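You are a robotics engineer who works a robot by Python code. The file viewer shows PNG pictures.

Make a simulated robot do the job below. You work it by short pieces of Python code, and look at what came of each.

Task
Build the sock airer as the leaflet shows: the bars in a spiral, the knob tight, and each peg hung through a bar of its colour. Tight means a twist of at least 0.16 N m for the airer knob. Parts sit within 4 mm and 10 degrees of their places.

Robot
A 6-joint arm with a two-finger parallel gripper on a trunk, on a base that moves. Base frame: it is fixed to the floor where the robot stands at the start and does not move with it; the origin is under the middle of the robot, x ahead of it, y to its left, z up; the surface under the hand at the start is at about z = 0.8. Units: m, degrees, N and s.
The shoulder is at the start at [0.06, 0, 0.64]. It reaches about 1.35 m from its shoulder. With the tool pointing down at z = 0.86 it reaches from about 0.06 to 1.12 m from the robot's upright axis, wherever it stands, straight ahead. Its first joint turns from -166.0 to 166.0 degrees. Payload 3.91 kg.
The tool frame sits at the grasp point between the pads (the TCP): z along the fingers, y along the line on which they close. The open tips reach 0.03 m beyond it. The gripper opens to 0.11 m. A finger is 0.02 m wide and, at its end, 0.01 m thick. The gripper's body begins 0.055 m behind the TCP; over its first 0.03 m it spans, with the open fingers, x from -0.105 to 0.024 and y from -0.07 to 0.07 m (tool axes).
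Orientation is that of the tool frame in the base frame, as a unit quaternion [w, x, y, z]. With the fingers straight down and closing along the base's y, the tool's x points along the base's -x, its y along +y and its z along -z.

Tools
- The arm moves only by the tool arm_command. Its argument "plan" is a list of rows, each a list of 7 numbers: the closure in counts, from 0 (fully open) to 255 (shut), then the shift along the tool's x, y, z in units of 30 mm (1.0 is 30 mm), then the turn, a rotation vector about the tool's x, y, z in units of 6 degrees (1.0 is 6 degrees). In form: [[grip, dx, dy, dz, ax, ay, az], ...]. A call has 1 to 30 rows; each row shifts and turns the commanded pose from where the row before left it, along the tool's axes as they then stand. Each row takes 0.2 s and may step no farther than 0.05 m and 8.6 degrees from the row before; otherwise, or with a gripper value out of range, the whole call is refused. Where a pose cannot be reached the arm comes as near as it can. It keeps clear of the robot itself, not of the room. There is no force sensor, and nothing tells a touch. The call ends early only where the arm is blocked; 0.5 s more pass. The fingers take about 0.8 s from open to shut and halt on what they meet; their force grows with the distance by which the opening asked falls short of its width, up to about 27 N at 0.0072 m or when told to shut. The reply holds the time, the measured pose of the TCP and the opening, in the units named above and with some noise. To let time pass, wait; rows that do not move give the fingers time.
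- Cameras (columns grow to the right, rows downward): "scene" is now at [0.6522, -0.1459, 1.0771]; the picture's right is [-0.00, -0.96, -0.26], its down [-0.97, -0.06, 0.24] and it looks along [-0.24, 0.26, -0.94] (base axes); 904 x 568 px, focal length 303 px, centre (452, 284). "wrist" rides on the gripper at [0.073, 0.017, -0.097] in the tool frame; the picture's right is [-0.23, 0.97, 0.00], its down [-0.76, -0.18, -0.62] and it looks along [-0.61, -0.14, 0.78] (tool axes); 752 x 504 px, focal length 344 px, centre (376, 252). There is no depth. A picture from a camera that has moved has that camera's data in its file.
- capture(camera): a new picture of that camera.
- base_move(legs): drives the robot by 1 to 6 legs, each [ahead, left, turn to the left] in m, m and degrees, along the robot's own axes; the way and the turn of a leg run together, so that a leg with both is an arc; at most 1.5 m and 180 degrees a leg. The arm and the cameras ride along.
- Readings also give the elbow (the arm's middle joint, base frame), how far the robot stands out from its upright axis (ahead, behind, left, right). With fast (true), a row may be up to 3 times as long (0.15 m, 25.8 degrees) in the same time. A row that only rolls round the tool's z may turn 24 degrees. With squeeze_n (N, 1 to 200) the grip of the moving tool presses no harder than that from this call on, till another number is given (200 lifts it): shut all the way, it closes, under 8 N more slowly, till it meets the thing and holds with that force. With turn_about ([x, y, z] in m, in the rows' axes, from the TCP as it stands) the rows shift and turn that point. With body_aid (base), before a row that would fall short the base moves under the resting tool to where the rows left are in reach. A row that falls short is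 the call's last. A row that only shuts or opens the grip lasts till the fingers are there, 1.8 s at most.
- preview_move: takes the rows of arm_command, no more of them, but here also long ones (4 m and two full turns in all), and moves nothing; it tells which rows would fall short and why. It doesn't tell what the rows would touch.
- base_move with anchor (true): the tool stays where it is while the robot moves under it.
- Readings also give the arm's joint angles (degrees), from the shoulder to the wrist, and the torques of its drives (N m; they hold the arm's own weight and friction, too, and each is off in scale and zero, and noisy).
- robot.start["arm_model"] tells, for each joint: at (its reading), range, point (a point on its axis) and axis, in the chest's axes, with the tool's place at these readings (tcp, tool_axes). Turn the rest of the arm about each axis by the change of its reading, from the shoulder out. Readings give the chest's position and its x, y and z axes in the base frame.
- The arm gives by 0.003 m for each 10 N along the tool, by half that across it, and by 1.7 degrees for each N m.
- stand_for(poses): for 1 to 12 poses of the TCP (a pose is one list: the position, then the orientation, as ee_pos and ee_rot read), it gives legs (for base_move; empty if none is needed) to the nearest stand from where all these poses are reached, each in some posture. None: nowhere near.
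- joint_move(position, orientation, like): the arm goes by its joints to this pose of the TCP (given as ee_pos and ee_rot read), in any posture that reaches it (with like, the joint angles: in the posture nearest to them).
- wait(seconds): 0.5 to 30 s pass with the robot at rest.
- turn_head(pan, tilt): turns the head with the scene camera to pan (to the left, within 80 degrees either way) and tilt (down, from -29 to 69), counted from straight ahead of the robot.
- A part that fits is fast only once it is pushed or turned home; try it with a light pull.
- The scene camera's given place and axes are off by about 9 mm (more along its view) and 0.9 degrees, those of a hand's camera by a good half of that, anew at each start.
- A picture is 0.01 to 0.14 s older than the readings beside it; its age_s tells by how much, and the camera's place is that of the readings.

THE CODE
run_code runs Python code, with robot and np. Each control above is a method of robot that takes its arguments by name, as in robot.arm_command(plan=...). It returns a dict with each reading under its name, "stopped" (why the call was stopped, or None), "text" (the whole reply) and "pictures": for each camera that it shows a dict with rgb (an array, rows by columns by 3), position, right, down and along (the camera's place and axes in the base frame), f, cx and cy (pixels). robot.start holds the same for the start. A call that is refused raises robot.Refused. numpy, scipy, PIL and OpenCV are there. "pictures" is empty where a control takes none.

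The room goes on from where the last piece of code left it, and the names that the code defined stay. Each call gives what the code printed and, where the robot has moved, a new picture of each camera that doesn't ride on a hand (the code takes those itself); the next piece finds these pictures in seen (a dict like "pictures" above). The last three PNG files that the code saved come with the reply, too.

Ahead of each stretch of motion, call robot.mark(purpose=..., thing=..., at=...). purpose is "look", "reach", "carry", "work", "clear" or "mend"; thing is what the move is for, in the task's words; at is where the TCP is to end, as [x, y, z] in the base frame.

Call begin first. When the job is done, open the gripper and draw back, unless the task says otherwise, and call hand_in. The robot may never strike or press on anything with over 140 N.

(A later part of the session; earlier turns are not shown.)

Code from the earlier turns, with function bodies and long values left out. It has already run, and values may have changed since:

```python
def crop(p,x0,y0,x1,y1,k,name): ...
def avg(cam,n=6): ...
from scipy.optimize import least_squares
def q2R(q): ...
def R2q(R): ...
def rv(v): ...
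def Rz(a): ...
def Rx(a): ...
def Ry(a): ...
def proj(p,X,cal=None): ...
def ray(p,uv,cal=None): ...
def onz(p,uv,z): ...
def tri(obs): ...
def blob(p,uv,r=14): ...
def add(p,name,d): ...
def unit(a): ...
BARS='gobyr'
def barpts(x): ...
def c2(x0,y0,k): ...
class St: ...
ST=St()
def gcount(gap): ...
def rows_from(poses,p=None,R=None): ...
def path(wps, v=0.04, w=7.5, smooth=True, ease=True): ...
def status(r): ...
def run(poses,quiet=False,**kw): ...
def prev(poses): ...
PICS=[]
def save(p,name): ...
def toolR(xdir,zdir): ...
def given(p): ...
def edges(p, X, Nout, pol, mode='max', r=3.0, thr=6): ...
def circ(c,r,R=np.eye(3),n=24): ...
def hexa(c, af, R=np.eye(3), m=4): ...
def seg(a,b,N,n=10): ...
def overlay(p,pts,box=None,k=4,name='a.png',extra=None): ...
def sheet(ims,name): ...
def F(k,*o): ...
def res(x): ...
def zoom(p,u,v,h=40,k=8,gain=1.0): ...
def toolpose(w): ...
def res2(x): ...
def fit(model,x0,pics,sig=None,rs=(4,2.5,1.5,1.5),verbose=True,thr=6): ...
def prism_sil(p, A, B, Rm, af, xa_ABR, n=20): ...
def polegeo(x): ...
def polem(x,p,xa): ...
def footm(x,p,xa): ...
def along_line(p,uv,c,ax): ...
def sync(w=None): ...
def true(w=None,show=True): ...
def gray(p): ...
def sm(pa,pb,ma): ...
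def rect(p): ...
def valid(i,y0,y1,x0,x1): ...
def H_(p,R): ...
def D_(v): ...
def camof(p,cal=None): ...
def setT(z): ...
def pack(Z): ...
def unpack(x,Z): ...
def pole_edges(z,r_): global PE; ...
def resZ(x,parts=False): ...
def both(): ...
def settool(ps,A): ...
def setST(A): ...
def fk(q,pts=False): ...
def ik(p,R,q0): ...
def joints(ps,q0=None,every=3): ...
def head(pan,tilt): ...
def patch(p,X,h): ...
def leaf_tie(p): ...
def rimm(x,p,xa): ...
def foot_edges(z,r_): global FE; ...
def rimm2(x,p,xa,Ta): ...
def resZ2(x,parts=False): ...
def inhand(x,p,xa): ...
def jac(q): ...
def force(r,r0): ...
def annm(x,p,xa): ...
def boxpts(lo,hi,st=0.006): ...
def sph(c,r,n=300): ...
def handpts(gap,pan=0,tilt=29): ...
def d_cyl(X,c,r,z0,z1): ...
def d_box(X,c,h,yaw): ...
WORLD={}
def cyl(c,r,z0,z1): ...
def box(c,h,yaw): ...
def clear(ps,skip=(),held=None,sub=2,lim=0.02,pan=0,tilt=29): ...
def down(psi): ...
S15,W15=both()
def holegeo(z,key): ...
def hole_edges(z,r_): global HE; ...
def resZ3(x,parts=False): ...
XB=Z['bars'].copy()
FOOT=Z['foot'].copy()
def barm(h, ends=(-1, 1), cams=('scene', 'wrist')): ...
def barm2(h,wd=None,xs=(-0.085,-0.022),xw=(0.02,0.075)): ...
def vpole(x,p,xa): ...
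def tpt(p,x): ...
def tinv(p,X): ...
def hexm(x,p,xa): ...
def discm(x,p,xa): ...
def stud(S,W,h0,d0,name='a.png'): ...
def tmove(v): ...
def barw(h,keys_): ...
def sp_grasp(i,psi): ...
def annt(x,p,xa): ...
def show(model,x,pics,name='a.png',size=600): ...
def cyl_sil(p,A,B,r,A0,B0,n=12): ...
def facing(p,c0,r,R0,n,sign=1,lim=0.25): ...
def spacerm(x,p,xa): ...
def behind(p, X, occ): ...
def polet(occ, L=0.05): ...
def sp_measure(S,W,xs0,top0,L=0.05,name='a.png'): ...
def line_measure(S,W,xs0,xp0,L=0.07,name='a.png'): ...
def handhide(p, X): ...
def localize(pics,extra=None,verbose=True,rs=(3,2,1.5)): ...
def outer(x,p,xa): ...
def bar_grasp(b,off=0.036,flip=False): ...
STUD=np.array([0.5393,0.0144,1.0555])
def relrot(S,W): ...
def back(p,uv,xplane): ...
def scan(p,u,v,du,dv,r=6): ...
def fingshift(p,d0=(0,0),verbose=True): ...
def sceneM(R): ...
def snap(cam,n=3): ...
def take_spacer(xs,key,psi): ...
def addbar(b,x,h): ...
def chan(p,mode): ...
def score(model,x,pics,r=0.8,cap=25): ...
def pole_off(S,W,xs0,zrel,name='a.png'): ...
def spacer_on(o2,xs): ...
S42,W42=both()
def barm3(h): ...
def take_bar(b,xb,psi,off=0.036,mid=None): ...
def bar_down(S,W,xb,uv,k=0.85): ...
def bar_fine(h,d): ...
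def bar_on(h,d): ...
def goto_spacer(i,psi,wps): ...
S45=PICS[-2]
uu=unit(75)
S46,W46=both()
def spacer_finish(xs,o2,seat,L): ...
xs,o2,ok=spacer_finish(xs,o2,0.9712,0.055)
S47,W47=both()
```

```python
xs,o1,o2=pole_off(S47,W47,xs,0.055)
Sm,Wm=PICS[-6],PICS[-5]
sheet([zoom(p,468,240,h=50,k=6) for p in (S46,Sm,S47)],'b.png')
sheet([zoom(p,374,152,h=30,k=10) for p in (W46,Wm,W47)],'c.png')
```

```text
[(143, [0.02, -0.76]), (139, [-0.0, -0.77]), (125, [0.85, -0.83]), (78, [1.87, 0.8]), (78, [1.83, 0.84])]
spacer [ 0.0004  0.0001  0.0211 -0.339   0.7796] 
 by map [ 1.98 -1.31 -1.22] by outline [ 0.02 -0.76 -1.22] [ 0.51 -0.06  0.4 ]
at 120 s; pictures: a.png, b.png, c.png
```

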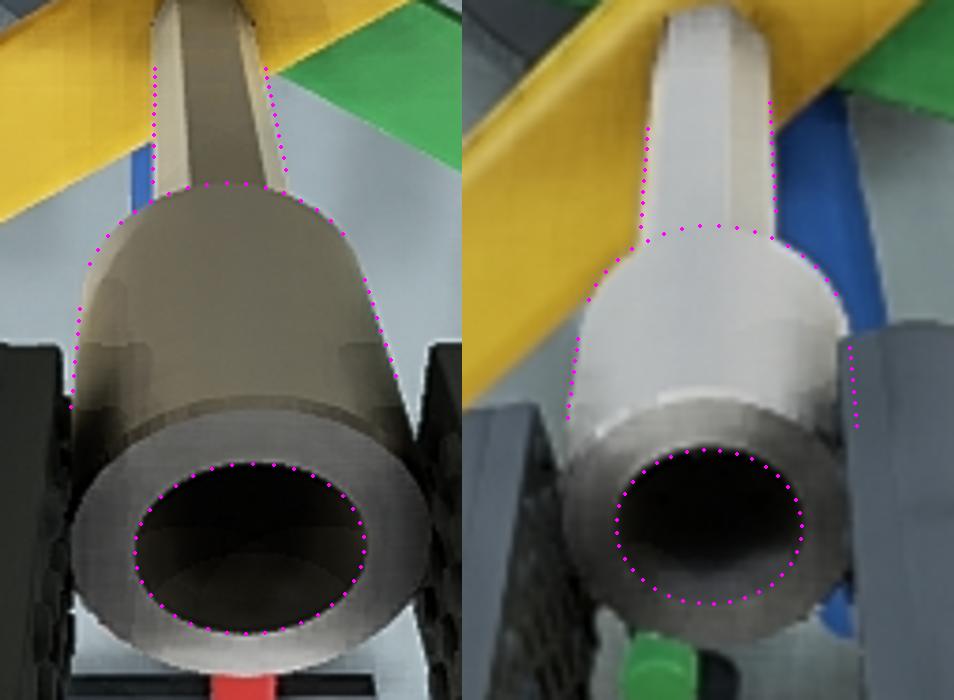

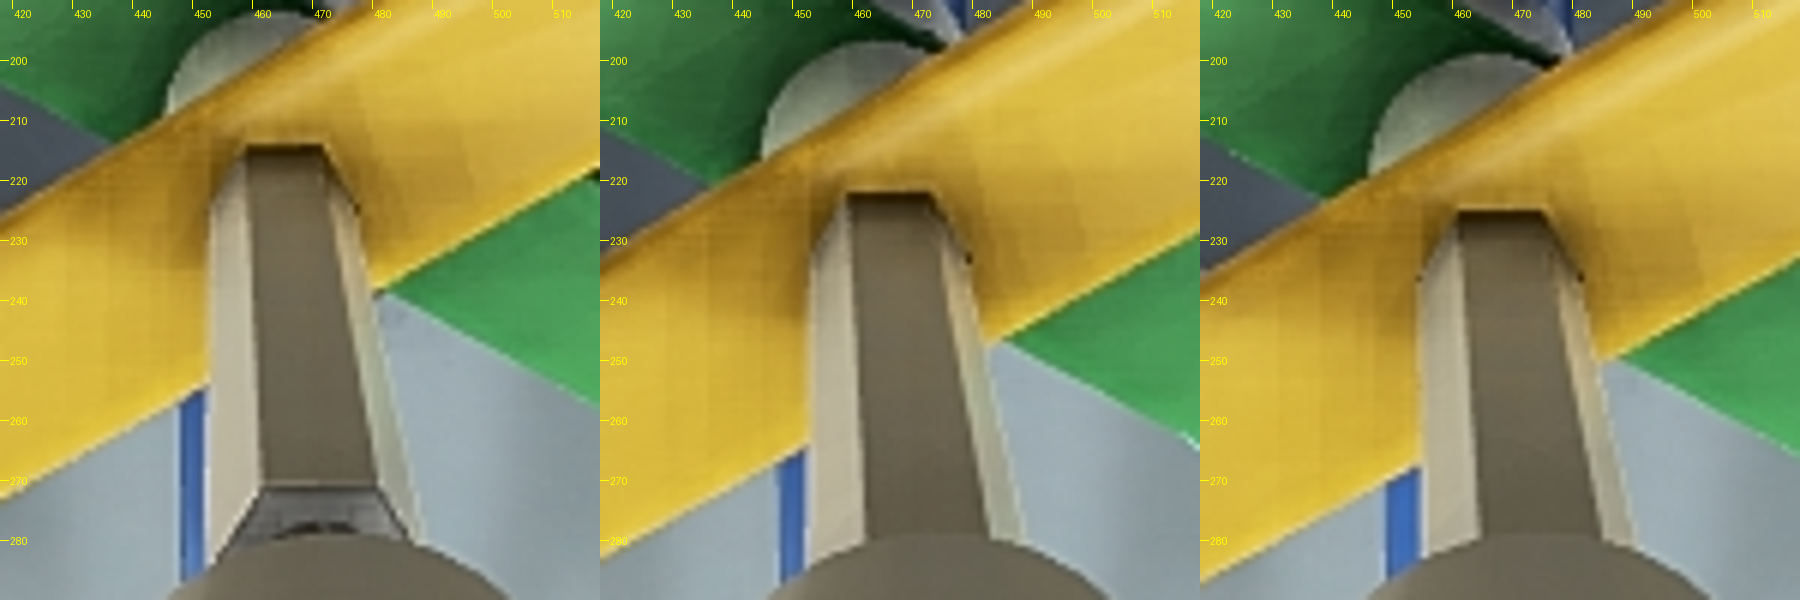

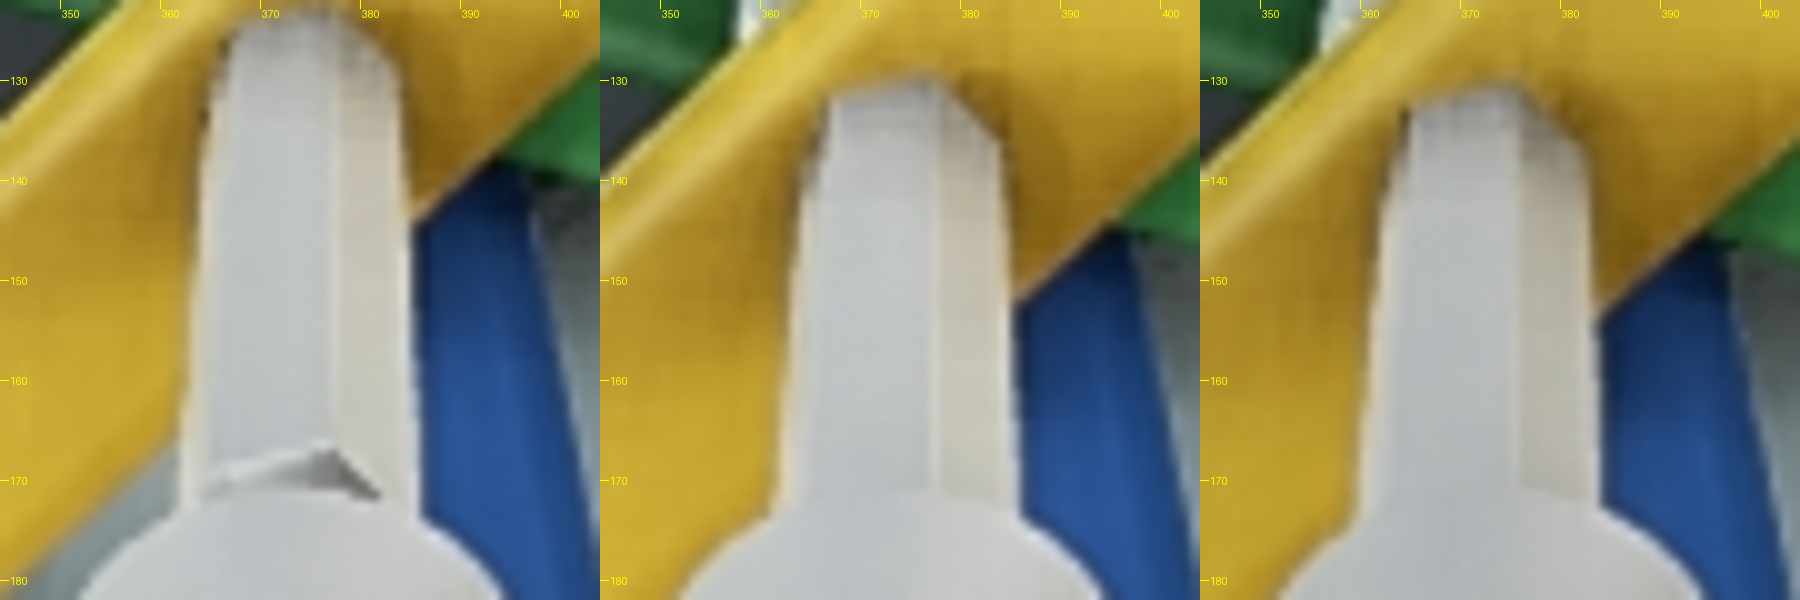

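```python
def twoedge(S,W,us,uw,hw):
    f=lambda x:np.r_[proj(S,tpt(S,x-[hw,0,0]))-us,proj(W,tpt(W,x+[hw,0,0]))-uw]
    s=least_squares(f,[0,0,.1],x_scale=.001); print((s.x*1000).round(2),s.fun.round(2)); return s.x
def vs(p,u,v,r=2.5): return scan(p,u,v,0,1,r)[0]
def vsm(p,u,v,mode,r=2.5):
    q=dict(rgb=p['rgb'],ch_mean=chan(p,mode)); return scan(q,u,v,0,1,r)[0]
t46=twoedge(S46,W46,vs(S46,471,271.0),np.array([370.3,168.3]),.0057)
j46=twoedge(S46,W46,vs(S46,465.5,214),vsm(W46,372.3,123.5,'sat'),.0061)
jm=twoedge(Sm,Wm,vs(Sm,466.2,221.8),vsm(Wm,372.2,130.6,'sat'),.0061)
j47=twoedge(S47,W47,vs(S47,468.2,224.9),vsm(W47,370.3,131.3,'sat'),.0061)
bot=xs[:3]+rv([xs[3],xs[4],0])@[0,0,.028]
print('top-bottom: first',(t46-bot)*1000,'mid',(t46+jm-j46-bot)*1000,'now',(t46+j47-j46-bot)*1000)
```

```text
[ 0.26  0.16 66.06] [ 0.46  0.05  0.68 -0.12]
[  0.13   0.07 137.96] [ 0.11  0.01  0.13 -0.02]
[  0.19   0.18 123.15] [ 0.07  0.01  0.08 -0.01]
[  0.92  -0.81 120.26] [ 0.15  0.01  0.18 -0.03]
top-bottom: first [-0.4842 -0.1002 16.9243] mid [-0.4248  0.0083  2.112 ] now [ 0.3038 -0.9784 -0.7756]
at 120 s; pictures: none, as the robot has not moved
```

```python
def junc(S,W,j0,hw=.0061):
    us=proj(S,tpt(S,j0-[hw,0,0])); uw=proj(W,tpt(W,j0+[hw,0,0]))
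    # sideways place from the two edges of the near flat, 6 px along the pole
    a=[scan(S,*proj(S,tpt(S,j0+[-.006,s_*.00335,-.03])),1,0,3.5)[0] for s_ in (1,-1)]
    ys=np.mean([tinv(S,(lambda C,d:C+d*((tpt(S,j0-[.006,0,0])-C)@S['tool'][:3,0])/(d@S['tool'][:3,0]))(*ray(S,u_)))[1] for u_ in a])
    vs_=vs(S,*us,3.5); vw=vsm(W,*uw,'sat',3.5)
    f=lambda x:np.r_[(proj(S,tpt(S,[x[0]-hw,ys,x[1]]))-vs_)[1],(proj(W,tpt(W,[x[0]+hw,ys,x[1]]))-vw)[1]+0.2*(proj(W,tpt(W,[x[0]+hw,ys,x[1]]))-vw)[0]]
    s=least_squares(f,j0[[0,2]],x_scale=.001); return np.array([s.x[0],ys,s.x[1]])
print([ (junc(S,W,j)*1000).round(2) for S,W,j in ((S46,W46,j46),(Sm,Wm,jm),(S47,W47,j47))])
jref=junc(S46,W46,j46)
robot.mark(purpose='mend',thing='spacer',at=list(ST.p))
r0=ST.last
r=run([(tmove([0,-.0001,-.002]),ST.R,255),(tmove([.0002,-.0006,-.0035]),ST.R,255)]); force(r,r0)
S48,W48=both(); j=junc(S48,W48,jm+[0,0,-.001]); o=t46+j-jref-bot; print('offset',o*1000)
sheet([zoom(S48,468,240,h=50,k=6),zoom(W48,374,152,h=30,k=10)],'a.png')
```

```text
[array([  0.13,   0.32, 137.96]), array([  0.19,   0.29, 123.16]), array([  0.92,  -0.67, 120.28])]
t 121.0 pos [0.5402 0.0145 1.0924] err mm [ 1.2  0.4 -1.4] err deg [ 0.07 -0.09 -0.27] gap 0.0225 stop None
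   q [-1.7, -11.0, 0.0, 98.6, 0.1, 92.3, 106.8] tau [-1.23, -6.2, 0.3, -12.88, -0.15, -0.01, 0.17]
   push N [-2.   0.1  1.6] dtau [-0.61 -3.13 -0.06 -0.04  0.25 -0.05]
offset [-0.2759 -0.2365  0.2137]
at 121 s; pictures: scene, a.png
```

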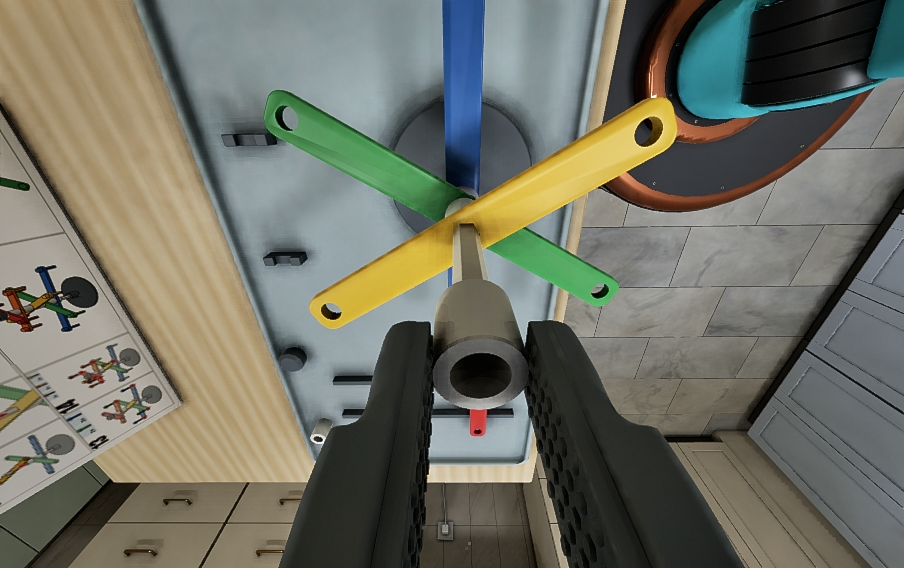

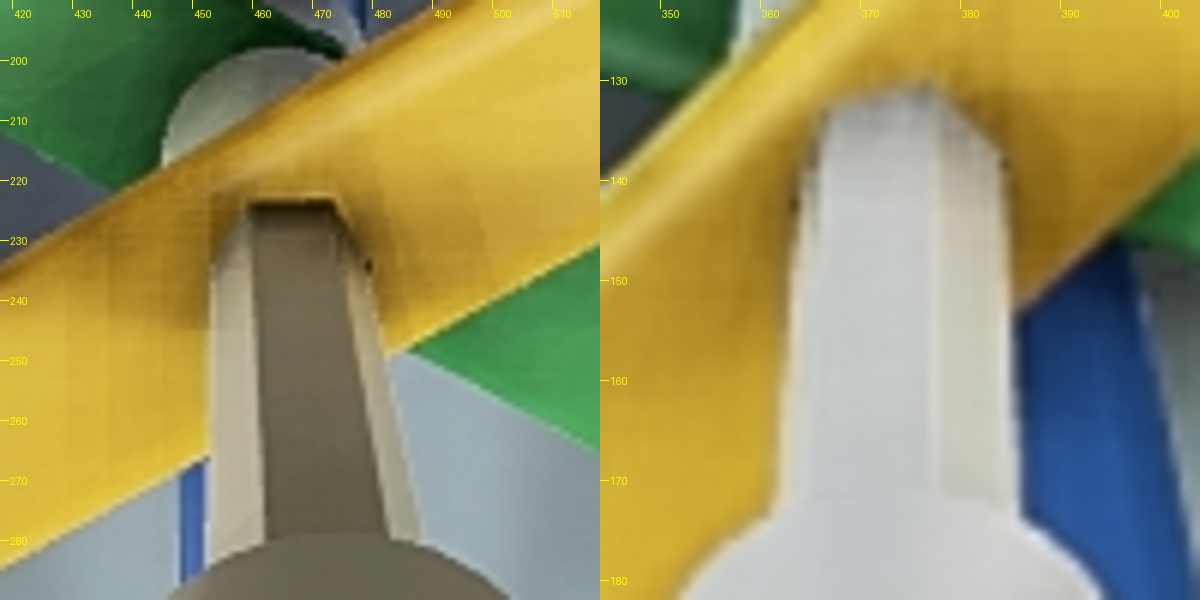

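```python
robot.mark(purpose='carry',thing='spacer',at=list(STUD+[0,0,-0.034]))
r0=ST.last
r=run([(tmove([-.0001,-.0002,z_]),ST.R,255) for z_ in (.001,.0025,.004)]); f=force(r,r0)
S49,W49=both(); j2=junc(S49,W49,j+[0,0,-.003]); o=t46+j2-jref-bot; print('offset',o*1000)
if o[2]<-0.002:
    r0=ST.last; travel=(j2[2]-bot[2])-0.0012; print(travel)
    r=run(path([(ST.p+[0,0,-travel],ST.R,255,0.013)])); f=force(r,r0)
    if abs(f[2])<5:
        robot.mark(purpose='clear',thing='spacer',at=list(ST.p+[0,0,0.03]))
        run([(ST.p,ST.R,gcount(0.04))]); S50,W50=both(); save(W50,'a.png')
```

```text
t 122.0 pos [0.5395 0.0138 1.088 ] err mm [ 0.8 -0.3 -1.8] err deg [ 0.07 -0.09 -0.27] gap 0.0225 stop None
   q [-1.6, -11.0, 0.0, 99.1, 0.1, 91.9, 106.8] tau [-0.69, -6.21, -0.14, -13.26, 0.06, -0.15, 0.13]
   push N [0.6 0.5 0.6] dtau [ 0.54 -0.01 -0.38  0.21 -0.14 -0.04]
offset [-0.1045 -0.4488 -3.6181]
0.06708781498341697
t 123.9 pos [0.5384 0.0135 1.023 ] err mm [-0.3 -0.6  0.3] err deg [ 0.07 -0.09 -0.27] gap 0.0225 stop None
   q [-1.6, -11.4, 0.0, 106.3, 0.1, 85.0, 106.8] tau [-0.02, -5.97, 0.31, -13.3, -0.03, -0.09, 0.3]
   push N [-0.1 -0.7 -0.1] dtau [ 0.67  0.24 -0.04 -0.09  0.06  0.17]
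t 124.4 pos [0.5399 0.0143 1.0215] err mm [ 1.2  0.2 -1.2] err deg [ 0.09  0.07 -0.27] gap 0.0396 stop None
   q [-1.7, -11.4, 0.0, 106.4, 0.1, 84.9, 106.8] tau [-0.56, -5.21, 0.23, -13.34, -0.09, -0.08, 0.14]
at 124 s; pictures: scene, a.png
```

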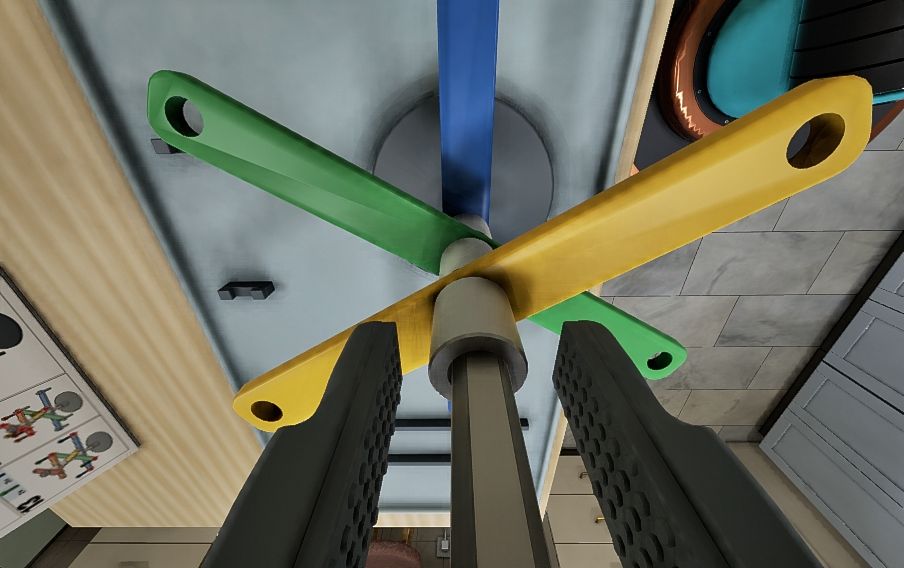

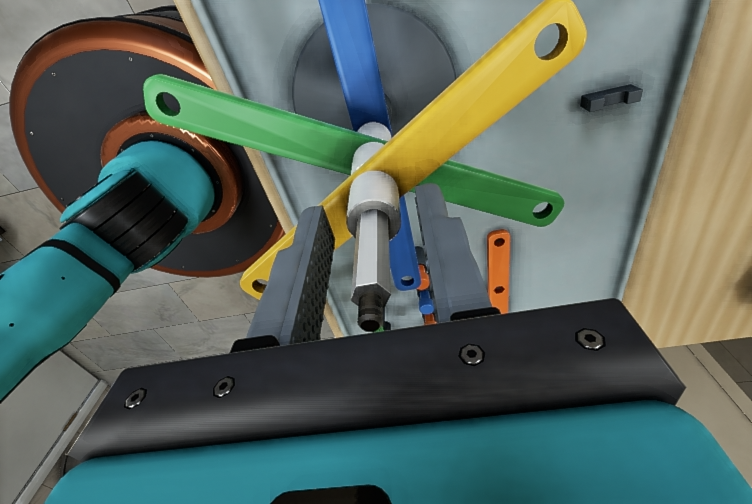

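```python
WORLD['stack']=cyl(FOOT,.012,.89,1.0)
ST.p=ST.p+[0.0005,-0.0002,-0.0005]; ST.R=rv([.07,0,-.27])@ST.R
def goto_bar(b,wps,off=0.036):
    gb,Rb=bar_grasp(b,off); h=XB[5+4*BARS.index(b)]
    ps=path(wps+[(gb+[0,0,0.06],Rb,gcount(.04)),(gb+[0,0,0.025],Rb,gcount(.038),0.018)]); c=clear(ps,lim=0.02); joints(ps)
    assert min([v[0] for v in c.values()]+[1])>0.004
    robot.mark(purpose='reach',thing={'o':'orange','r':'red'}[b]+' bar',at=list(gb))
    run(ps); S,W=both()
    xb=fit(barm3(h),[off,0,0.0484,0,0,0],[S,W],sig=[.003,.003,.003,.3,1,1],rs=(8,4,2,1.5)); show(barm3(h),xb,[S,W],'b.png',size=500); return xb
xb=goto_bar('o',[(tmove([-.03,0,-.014]),ST.R,ST.g,0.02),(tmove([-.15,.05,-.0]),ST.R,ST.g),(np.array([.565,-.265,.94]),down(74.3),ST.g)])
```

```text
clear 14 rows {('fing', 'pole'): (0.0128, 0), ('fing', 'stack'): (0.008, 0), ('fing', 'baro'): (0.0195, 13)}
min [ -2. -12.   0. 104.  -0.  68.  76.] max [ 30.   1.   0. 111.   0.  86. 107.] end [ 30.   1.   0. 111.  -0.  68.  76.] maxstep [4. 2. 0. 2. 0. 3. 4.]
t 128.3 pos [ 0.5653 -0.2901  0.8612] err mm [ 2.4 -0.2 -1.1] err deg [0.37 0.28 0.23] gap 0.0382 stop None
   q [30.0, 0.9, 0.0, 111.2, 0.1, 68.1, 75.4] tau [-0.26, -13.89, 0.79, -12.97, -0.08, -0.12, 0.19]
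  x [0.03754, -0.00093, 0.04769, -0.55502, -0.17049, 0.40483] 
  sd [3e-05, 2e-05, 4e-05, 0.40094, 0.08878, 0.02479] 
  n,mad [(100, 0.26), (99, 0.12)]
at 128 s; pictures: scene, b.png
```

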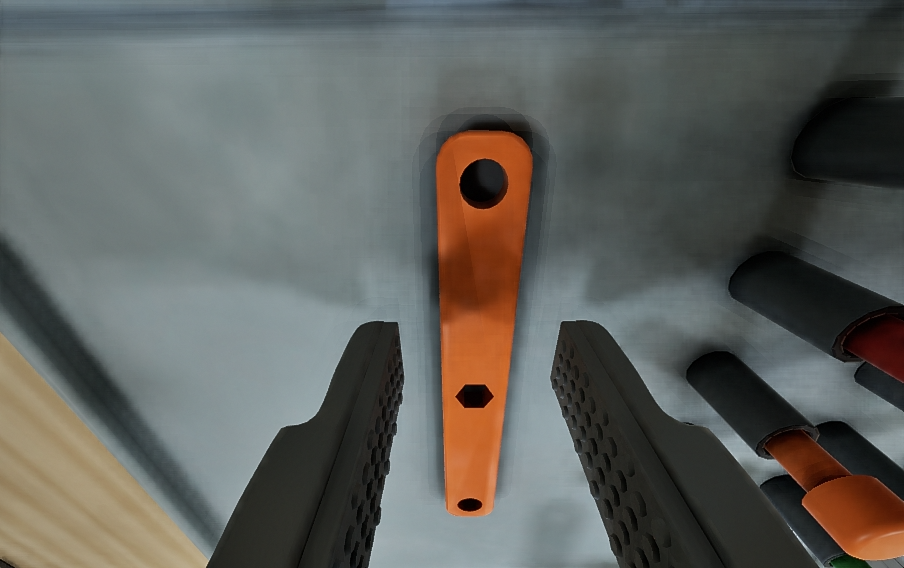

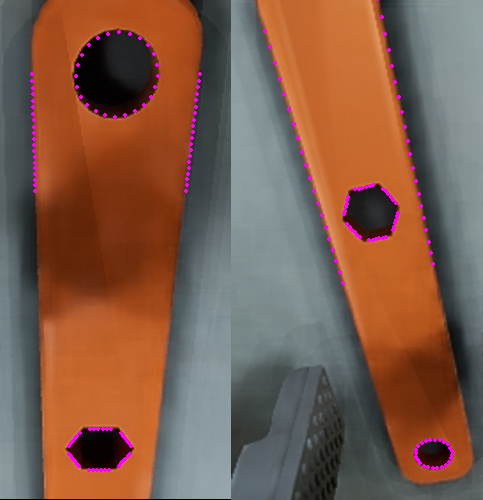

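```python
robot.mark(purpose='carry',thing='orange bar',at=list(STUD-down(75)@np.array([0.036,0,-0.025])))
S51,W51,xb=take_bar('o',xb,75.2)
```

```text
t 130.2 pos [ 0.5632 -0.2876  0.8379] err mm [ 0.8  0.5 -0.1] err deg [ 0.14 -0.18  0.23] gap 0.0228 stop None
   q [30.0, 1.3, 0.0, 113.3, 0.3, 65.1, 75.4] tau [-1.4, -14.85, -0.19, -13.09, -0.18, -0.24, 0.12]
clear 17 rows {('fing', 'tray'): (0.0052, 0), ('held', 'tray'): (0.0038, 0), ('held', 'pole'): (0.004, 16)}
min [  3. -12.   0.  95.  -0.  65.  75.] max [ 30.   1.   0. 113.   0.  94. 102.] end [  3. -12.   0.  99.   0.  92. 102.] maxstep [3. 2. 0. 3. 0. 4. 3.]
t 134.6 pos [ 0.5307 -0.0191  1.0927] err mm [0.6 1.3 0.8] err deg [0.18 0.14 0.26] gap 0.0228 stop None
   q [2.5, -11.8, 0.0, 99.3, 0.1, 92.5, 102.0] tau [0.01, -5.05, -0.04, -13.03, -0.24, -0.17, 0.15]
loc mm [-2.92 -1.46 -1.41] deg [ 0.04 -0.02 -0.  ] sd [0.71 0.72 0.73] mad px 0.14 [('s', 'rim', 12)]
  x [0.03576, 0.00044, 0.02364, -0.07507, -0.33091, 0.60284] 
  sd [3e-05, 2e-05, 4e-05, 0.22122, 0.05847, 0.02384] 
  n,mad [(76, 0.34), (90, 0.16)]
stud - hole [ 1.6622  1.072  15.0441] bar yaw 74.8606833577395 predicted px [355.2304 126.0589]
at 135 s; pictures: scene, b.png, a.png
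```

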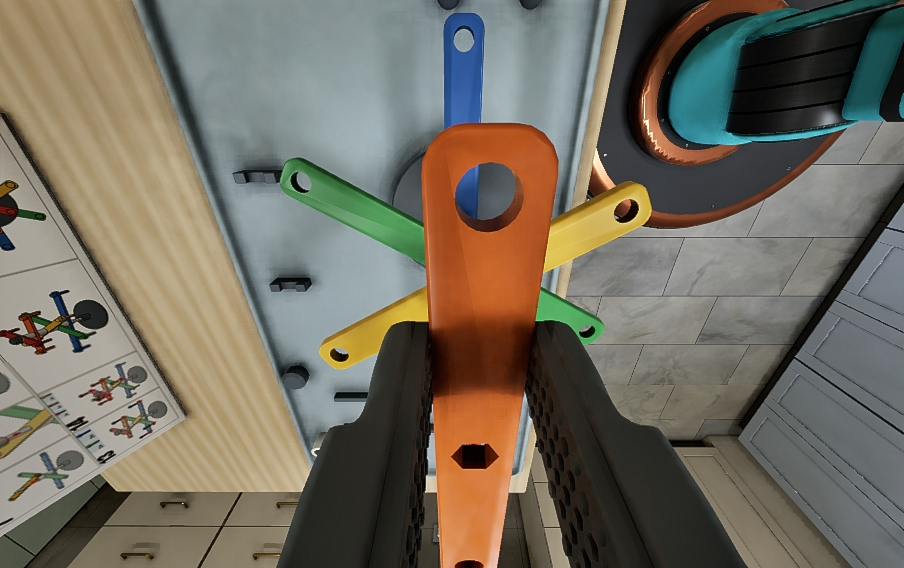

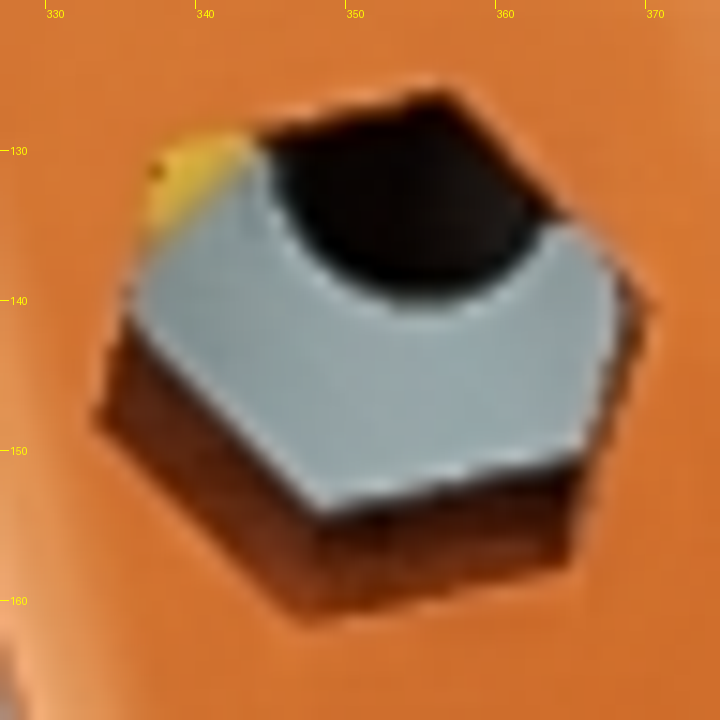

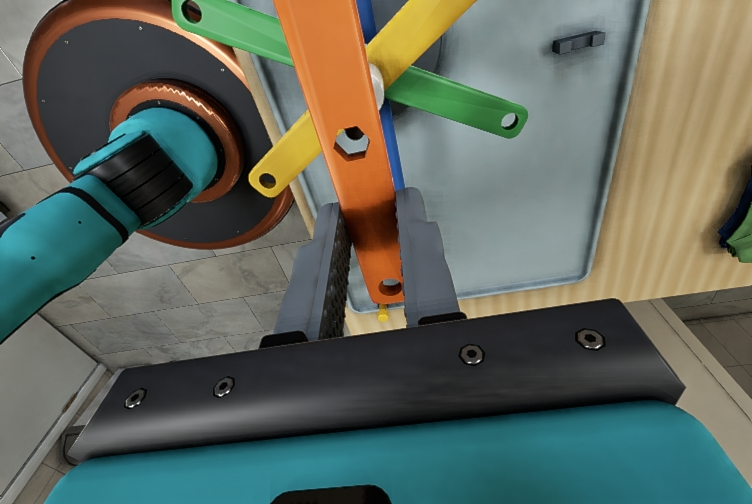

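```python
settool([S51,W51],H_((S51['ee']+ST.p)/2,S51['eR']))
h,d=bar_down(S51,W51,xb,(354.9,132.7),k=0.6)
def bar_seat(h,d,ztop,name):
    h,d=bar_fine(h,d); ok,h,d=bar_on(h,d)
    if not ok: return False,h,d
    r0=ST.last; travel=(STUD[2]-ztop)-(h[2]-d[2])-0.001; print('travel',travel)
    r=run(path([(ST.p+[0,0,-travel],ST.R,255,0.011)])); f=force(r,r0)
    if abs(f[2])>5: return False,h,d
    robot.mark(purpose='clear',thing=name,at=list(ST.p+[0,0,0.03]))
    run([(ST.p,ST.R,gcount(0.04))]); return True,h,d
if np.hypot(*(d-h)[:2])<0.0015:
    ok,h,d=bar_seat(h,d,1.0071,'orange bar'); print(ok)
    S52,W52=both(); save(W52,'c.png')
```

```text
seen [-0.3415  0.491  13.2434]
t 135.7 pos [ 0.5309 -0.0206  1.0787] err mm [0.6 0.1 0.7] err deg [0.18 0.14 0.26] gap 0.0228 stop None
   q [2.6, -12.0, 0.0, 101.0, 0.2, 91.0, 101.9] tau [-0.15, -5.61, -0.41, -13.29, -0.15, -0.09, 0.11]
   push N [-0.4  0.4  0.6] dtau [-0.16 -0.56 -0.26  0.09  0.08 -0.04]
  x [0.0368, 0.00042, 0.02191, 0.00307] 
  sd [6e-05, 4e-05, 4e-05, 2e-05] 
  n,mad [(24, 0.15), (18, 0.41)]
hole [0.0357 0.0004 0.0236] stud-hole mm [ 1.05  0.06 -1.74]
t 136.1 pos [ 0.5316 -0.0205  1.077 ] err mm [ 1.  -0.7 -0.1] err deg [0.18 0.14 0.26] gap 0.0228 stop None
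   q [2.6, -11.9, 0.0, 101.1, 0.1, 90.9, 101.9] tau [-0.18, -5.02, -0.36, -13.6, 0.05, -0.09, 0.14]
  x [0.03678, -0.00021, 0.02107, 0.00303] 
  sd [5e-05, 5e-05, 5e-05, 3e-05] 
  n,mad [(24, 0.21), (19, 0.18)]
hole [0.0357 0.0003 0.0237] stud-hole mm [ 1.04 -0.56 -2.6 ]
t 136.5 pos [ 0.5304 -0.02    1.0776] err mm [ 0.  -1.1  0.7] err deg [0.18 0.14 0.26] gap 0.0228 stop None
   q [2.5, -11.9, 0.0, 101.1, 0.1, 90.9, 102.0] tau [-0.91, -4.54, 0.34, -13.9, -0.11, -0.17, 0.2]
  x [0.03572, 0.0003, 0.02072, 0.00307] 
  sd [7e-05, 4e-05, 5e-05, 2e-05] 
  n,mad [(24, 0.14), (18, 0.37)]
hole [0.0357 0.0003 0.0237] stud-hole mm [-0.   -0.02 -2.95]
t 137.5 pos [ 0.5305 -0.0199  1.0738] err mm [ 0.1 -1.   0.9] err deg [0.18 0.14 0.26] gap 0.0228 stop None
   q [2.4, -12.0, 0.0, 101.6, 0.1, 90.5, 102.1] tau [-0.47, -5.33, -0.51, -13.54, -0.09, -0.17, 0.27]
   push N [-0.4 -0.1 -0.1] dtau [ 0.44 -0.79  0.36  0.02  0.    0.07]
  x [0.03517, 0.00034, 0.01664, 0.00304] 
  sd [7e-05, 4e-05, 5e-05, 3e-05] 
  n,mad [(24, 0.15), (13, 0.37)]
hole [0.0357 0.0003 0.0237] stud-hole mm [-0.55  0.03 -7.05]
on True
travel 0.04035149586662144
t 139.1 pos [ 0.5298 -0.0197  1.0326] err mm [-0.6 -0.8  0.1] err deg [0.18 0.14 0.26] gap 0.0228 stop None
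   q [2.4, -12.2, 0.0, 106.0, 0.1, 86.2, 102.1] tau [-1.2, -5.06, 0.13, -13.19, 0.08, -0.28, 0.21]
   push N [ 0.5  1.  -0.6] dtau [-0.73  0.27  0.35  0.17 -0.11 -0.06]
t 139.6 pos [ 0.5299 -0.0194  1.0324] err mm [-0.5 -0.5 -0.1] err deg [0.18 0.14 0.26] gap 0.0399 stop None
   q [2.4, -12.1, 0.0, 106.0, 0.1, 86.3, 102.1] tau [-0.8, -5.1, 0.31, -13.37, 0.06, 0.05, 0.07]
True
at 140 s; pictures: scene, a.png, c.png
```

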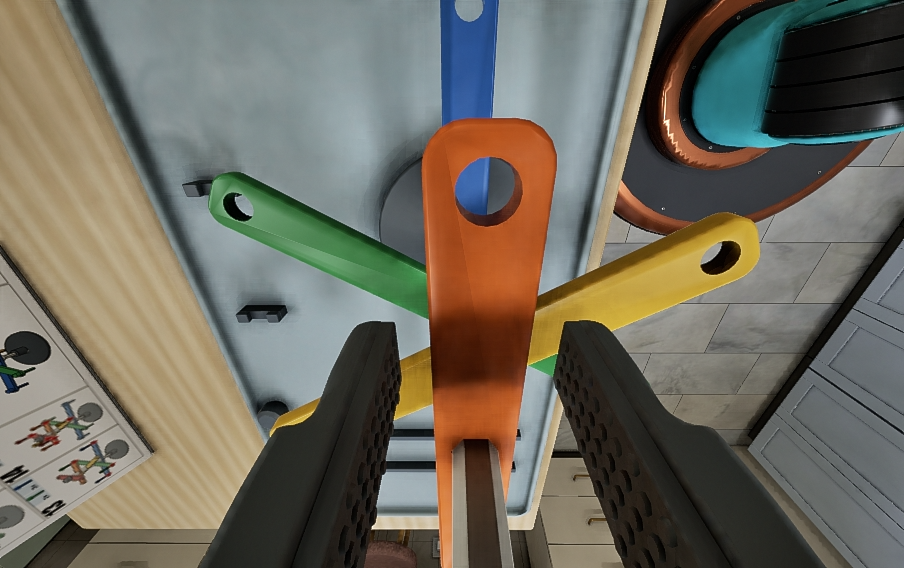

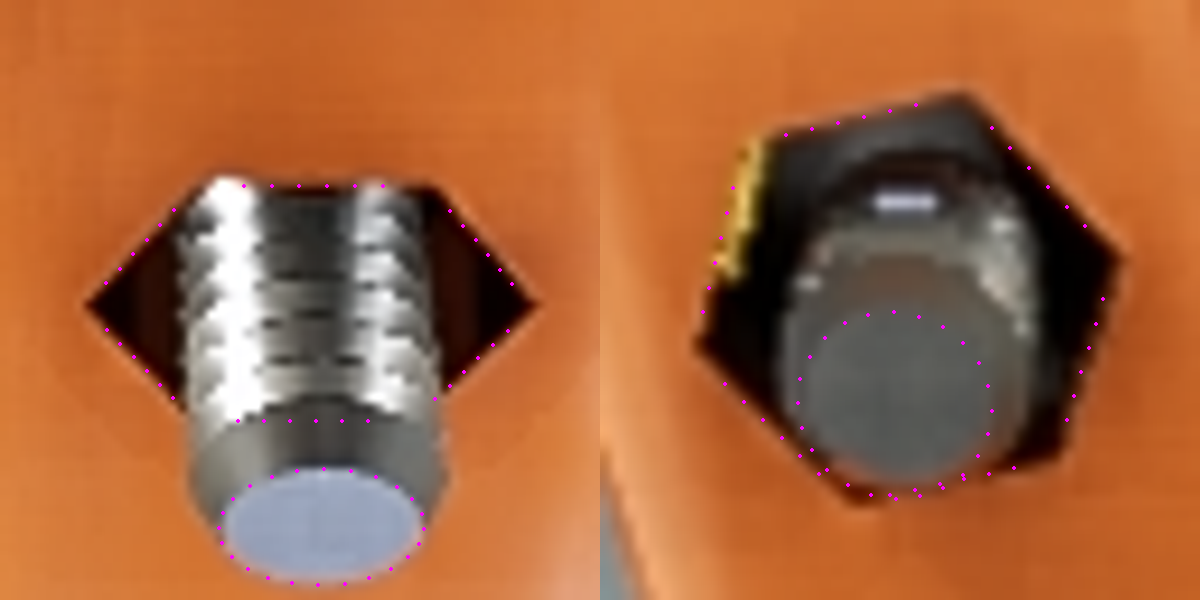

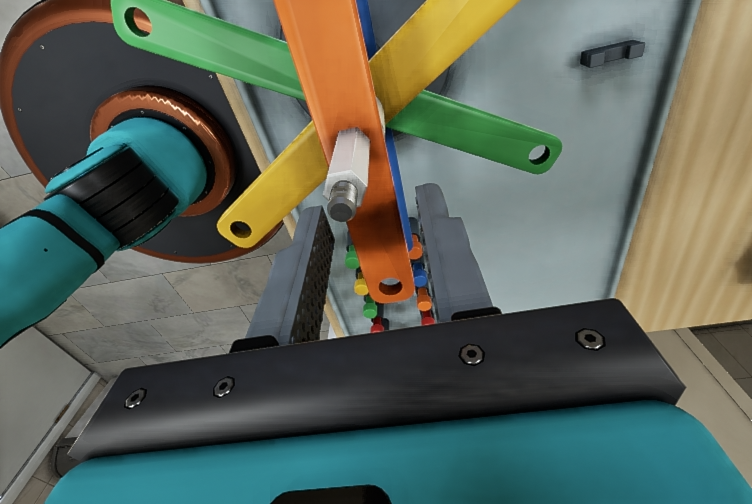

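```python
WORLD['baro']=box([FOOT[0],FOOT[1],1.003],[.089,.012,.004],75)
ST.p=ST.p+[-0.0002,-0.0007,0.0002]; ST.R=rv([.15,.1,.25])@ST.R
xs=goto_spacer(1,75,[(tmove([0,0,-.025]),ST.R,ST.g,0.02),(tmove([.0,.06,-.045]),ST.R,ST.g),(np.array([.72,.15,1.03]),down(75),ST.g)])
```

```text
clear 18 rows {('fing', 'baro'): (0.0079, 0), ('fing', 'pole'): (0.0169, 3), ('fing', 's1'): (0.0131, 17)}
min [-22. -12.   0.  75.  -0.  78. 101.] max [  4.  26.   0. 106.   0.  90. 127.] end [-22.  26.   0.  77.  -0.  78. 127.] maxstep [3. 4. 0. 5. 0. 2. 3.]
t 144.5 pos [0.8459 0.3155 0.8757] err mm [ 1.4 -0.4  0.6] err deg [-0.09 -0.07 -0.11] gap 0.0399 stop None
   q [-21.9, 25.5, 0.0, 76.6, -0.1, 77.6, 127.0] tau [-0.16, -31.53, -0.19, -13.85, 0.04, 0.02, 0.12]
  x [-0.00036, -0.00208, 0.04158] 
  sd [4e-05, 4e-05, 6e-05] 
  n,mad [(42, 0.57), (48, 0.23)]
at 145 s; pictures: scene, a.png
```

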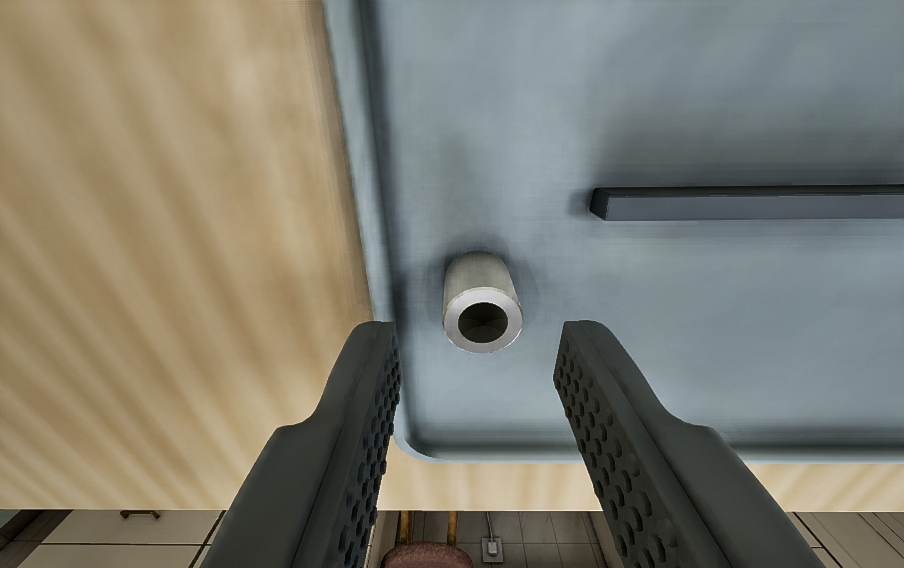

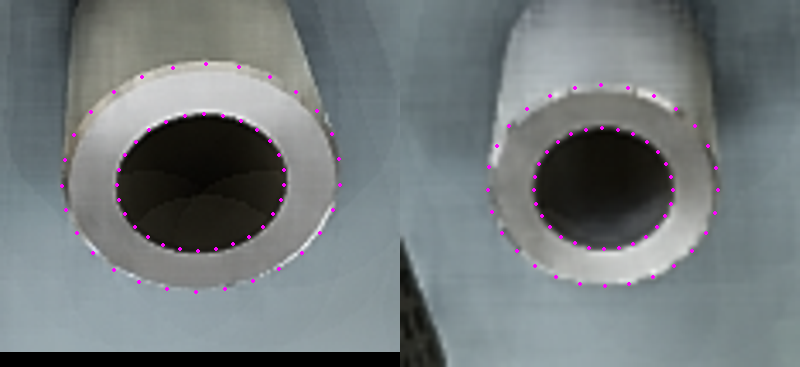

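```python
robot.mark(purpose='carry',thing='spacer',at=list(STUD+[0,0,0.001]))
r=take_spacer(xs,'s1',75)
S53,W53=both()
xs=fit(spacerm,[0,0,.021,0,0],[S53,W53],sig=[.002]*3+[1,1],rs=(4,2,1.5),thr=3); bot=xs[:3]+rv([xs[3],xs[4],0])@[0,0,.028]
sheet([zoom(S53,468,255,h=40,k=9),zoom(W53,374,158,h=24,k=15)],'a.png')
```

```text
t 146.3 pos [0.8441 0.3165 0.8556] err mm [1.7 0.4 1.1] err deg [-0.16  0.02  0.05] gap 0.0219 stop None
   q [-22.0, 25.7, 0.0, 78.6, -0.1, 75.6, 127.1] tau [-0.49, -31.59, 0.37, -13.5, -0.04, 0.07, 0.11]
clear 19 rows {('held', 'tray'): (0.0039, 0), ('held', 'pole'): (0.004, 18)}
t 151.2 pos [0.5393 0.0163 1.1097] err mm [0.  1.9 0.2] err deg [-0.16  0.02  0.05] gap 0.0219 stop None
   q [-1.9, -10.8, 0.0, 96.7, -0.1, 94.0, 106.9] tau [-1.38, -6.11, -0.35, -12.38, -0.06, -0.27, 0.24]
  x [-0.00071, 0.0001, 0.02034, -0.35317, 0.85235] 
  sd [4e-05, 3e-05, 4e-05, 0.10905, 0.1225] 
  n,mad [(67, 0.17), (58, 0.26)]
at 151 s; pictures: scene, a.png
```

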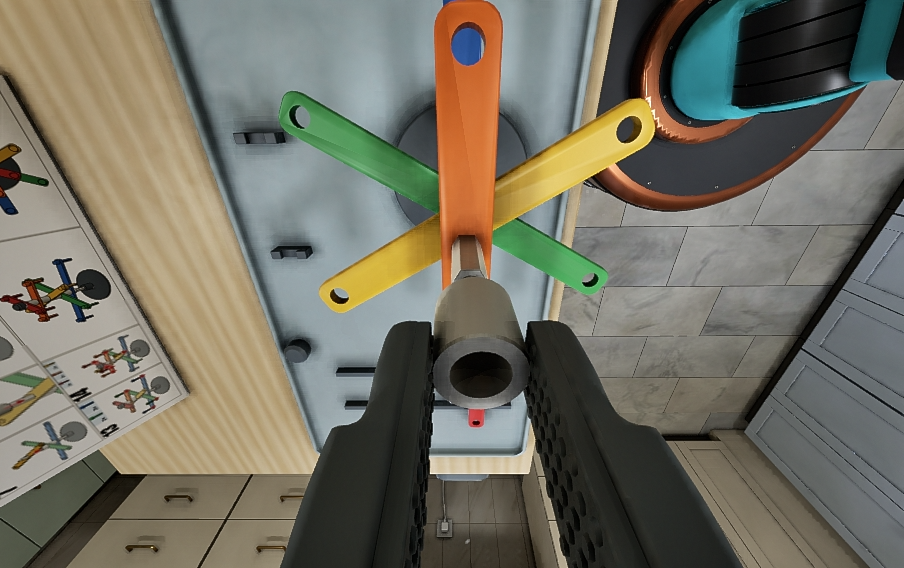

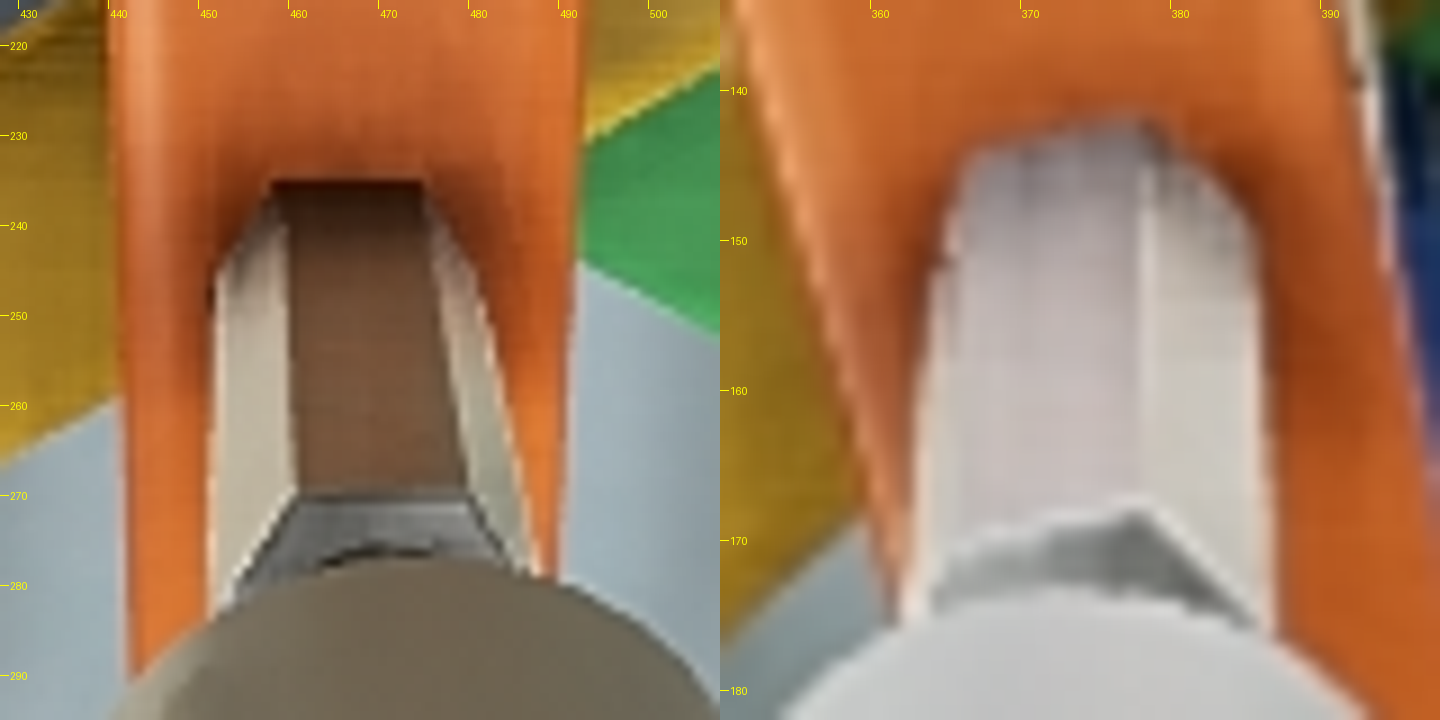

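```python
def junc(S,W,j0,hw=.0061,up=0.010):
    for it in range(2):
        us=proj(S,tpt(S,j0-[hw,0,0])); uw=proj(W,tpt(W,j0+[hw,0,0]))
        a=[scan(S,*proj(S,tpt(S,j0+[-.006,s_*.00335,-up])),1,0,4.5 if it==0 else 2)[0] for s_ in (1,-1)]
        ys=np.mean([tinv(S,(lambda C,d:C+d*((tpt(S,j0-[.006,0,0])-C)@S['tool'][:3,0])/(d@S['tool'][:3,0]))(*ray(S,u_)))[1] for u_ in a])
        vs_=vs(S,*us,4 if it==0 else 2); vw=vsm(W,*uw,'sat',4 if it==0 else 2)
        f=lambda x:np.r_[(proj(S,tpt(S,[x[0]-hw,ys,x[1]]))-vs_)[1],(proj(W,tpt(W,[x[0]+hw,ys,x[1]]))-vw)[1]+0.2*(proj(W,tpt(W,[x[0]+hw,ys,x[1]]))-vw)[0]]
        s=least_squares(f,j0[[0,2]],x_scale=.001); j0=np.array([s.x[0],ys,s.x[1]])
    print('  flat width px',(a[1][0]-a[0][0]).round(1)); return j0
t=twoedge(S53,W53,np.array([470.5,270.7]),np.array([371.2,169.3]),.0056)
j=twoedge(S53,W53,np.array([466.7,235.0]),np.array([372.5,142.9]),.0061); jref=junc(S53,W53,j); print(jref*1000,'offset',(t-bot)*1000)
o=t-bot; r0=ST.last; mv=np.r_[o[:2]*.6,o[2]-.002]
r=run([(tmove(mv*[1,1,.25]),ST.R,255),(tmove(mv*[1,1,.7]),ST.R,255),(tmove(mv),ST.R,255)]); force(r,r0)
S54,W54=both(); j=junc(S54,W54,jref-mv); o=t+j-jref-bot; print('offset',o*1000)
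sheet([zoom(S54,468,255,h=40,k=6),zoom(W54,374,158,h=24,k=10)],'a.png')
```

```text
[-0.13  0.42 65.7 ] [ 0.31  0.03  0.45 -0.08]
[ -0.24   0.61 101.76] [ 0.14  0.01  0.18 -0.03]
  flat width px 16.1
[ -0.2064   0.4959 101.9194] offset [ 0.1609  0.1435 17.36  ]
t 152.3 pos [0.5393 0.0163 1.0948] err mm [-0.1  1.8  0.7] err deg [-0.16  0.02  0.05] gap 0.0219 stop None
   q [-1.9, -11.0, 0.0, 98.4, -0.1, 92.5, 107.0] tau [-1.58, -5.54, -0.02, -12.89, -0.14, -0.19, 0.16]
   push N [ 0.  -0.2  0.4] dtau [-0.2   0.57 -0.51 -0.08  0.08 -0.08]
  flat width px 18.3
offset [-0.7664  0.1462  2.3967]
at 152 s; pictures: scene, a.png
```

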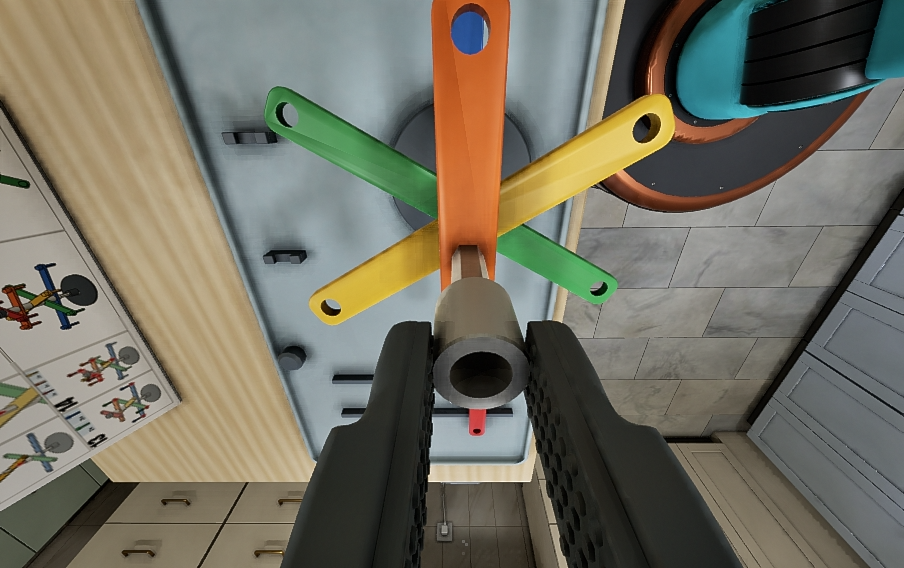

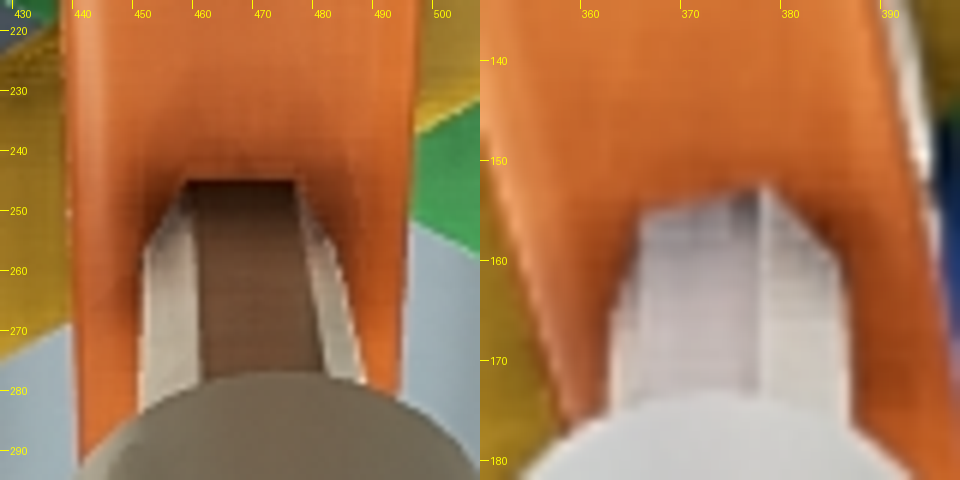

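```python
for it in range(3):
    if np.hypot(*o[:2])<0.00045: break
    mv=np.r_[o[:2]*.7,max(o[2]-.0008,0)]; run([(tmove(mv),ST.R,255)]); S,W=both(); j=junc(S,W,j-mv); o=t+j-jref-bot; print('offset',o*1000)
r0=ST.last; dz=o[2]+.0032
r=run([(tmove([o[0]*.3,o[1]*.3,z_*dz]),ST.R,255) for z_ in (.3,.65,1)]); f=force(r,r0)
S55,W55=both(); j=junc(S55,W55,j-[0,0,dz-.001]); o=t+j-jref-bot; print('offset',o*1000)
if o[2]<-0.002:
    r0=ST.last; travel=(j[2]-bot[2])-0.0012; print(travel)
    r=run(path([(ST.p+[0,0,-travel],ST.R,255,0.011)])); f=force(r,r0)
    if abs(f[2])<5:
        robot.mark(purpose='clear',thing='spacer',at=list(ST.p+[0,0,0.03]))
        run([(ST.p,ST.R,gcount(0.04))]); S56,W56=both(); save(W56,'a.png')
```

```text
t 152.8 pos [0.5398 0.0161 1.0929] err mm [0.4 2.2 0.4] err deg [-0.16  0.02 -0.11] gap 0.0219 stop None
   q [-1.9, -11.0, 0.0, 98.6, -0.1, 92.3, 106.9] tau [-0.66, -6.79, 0.32, -13.29, 0.05, -0.23, 0.16]
  flat width px 18.1
offset [-0.309  -0.0387  1.5181]
t 153.7 pos [0.5404 0.0142 1.0883] err mm [1.1 0.4 0.5] err deg [-0.16  0.02 -0.11] gap 0.0219 stop None
   q [-1.8, -11.0, 0.0, 99.1, -0.1, 91.8, 106.9] tau [-0.17, -6.3, -0.43, -13.45, -0.1, -0.16, 0.17]
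   push N [-0.  -0.8 -0. ] dtau [ 0.49  0.49 -0.16 -0.15  0.07  0.01]
  flat width px 19.0
offset [ 0.197  -0.1231 -3.2443]
0.031776938833215106
t 155.4 pos [0.5397 0.0148 1.0562] err mm [0.4 1.  0.2] err deg [ 0.    0.   -0.11] gap 0.0219 stop None
   q [-1.7, -11.3, 0.0, 102.8, 0.0, 88.4, 106.8] tau [0.25, -4.8, 0.15, -13.3, -0.34, -0.07, 0.17]
   push N [ 0.1 -1.1 -1. ] dtau [ 0.42  1.5   0.15 -0.24  0.09  0.  ]
t 155.9 pos [0.5398 0.0151 1.0562] err mm [0.5 1.3 0.2] err deg [ 0.    0.   -0.11] gap 0.0402 stop None
   q [-1.8, -11.3, 0.0, 102.7, 0.0, 88.5, 106.8] tau [-0.1, -5.25, 0.37, -13.35, 0.01, -0.07, 0.21]
at 156 s; pictures: scene, a.png
```

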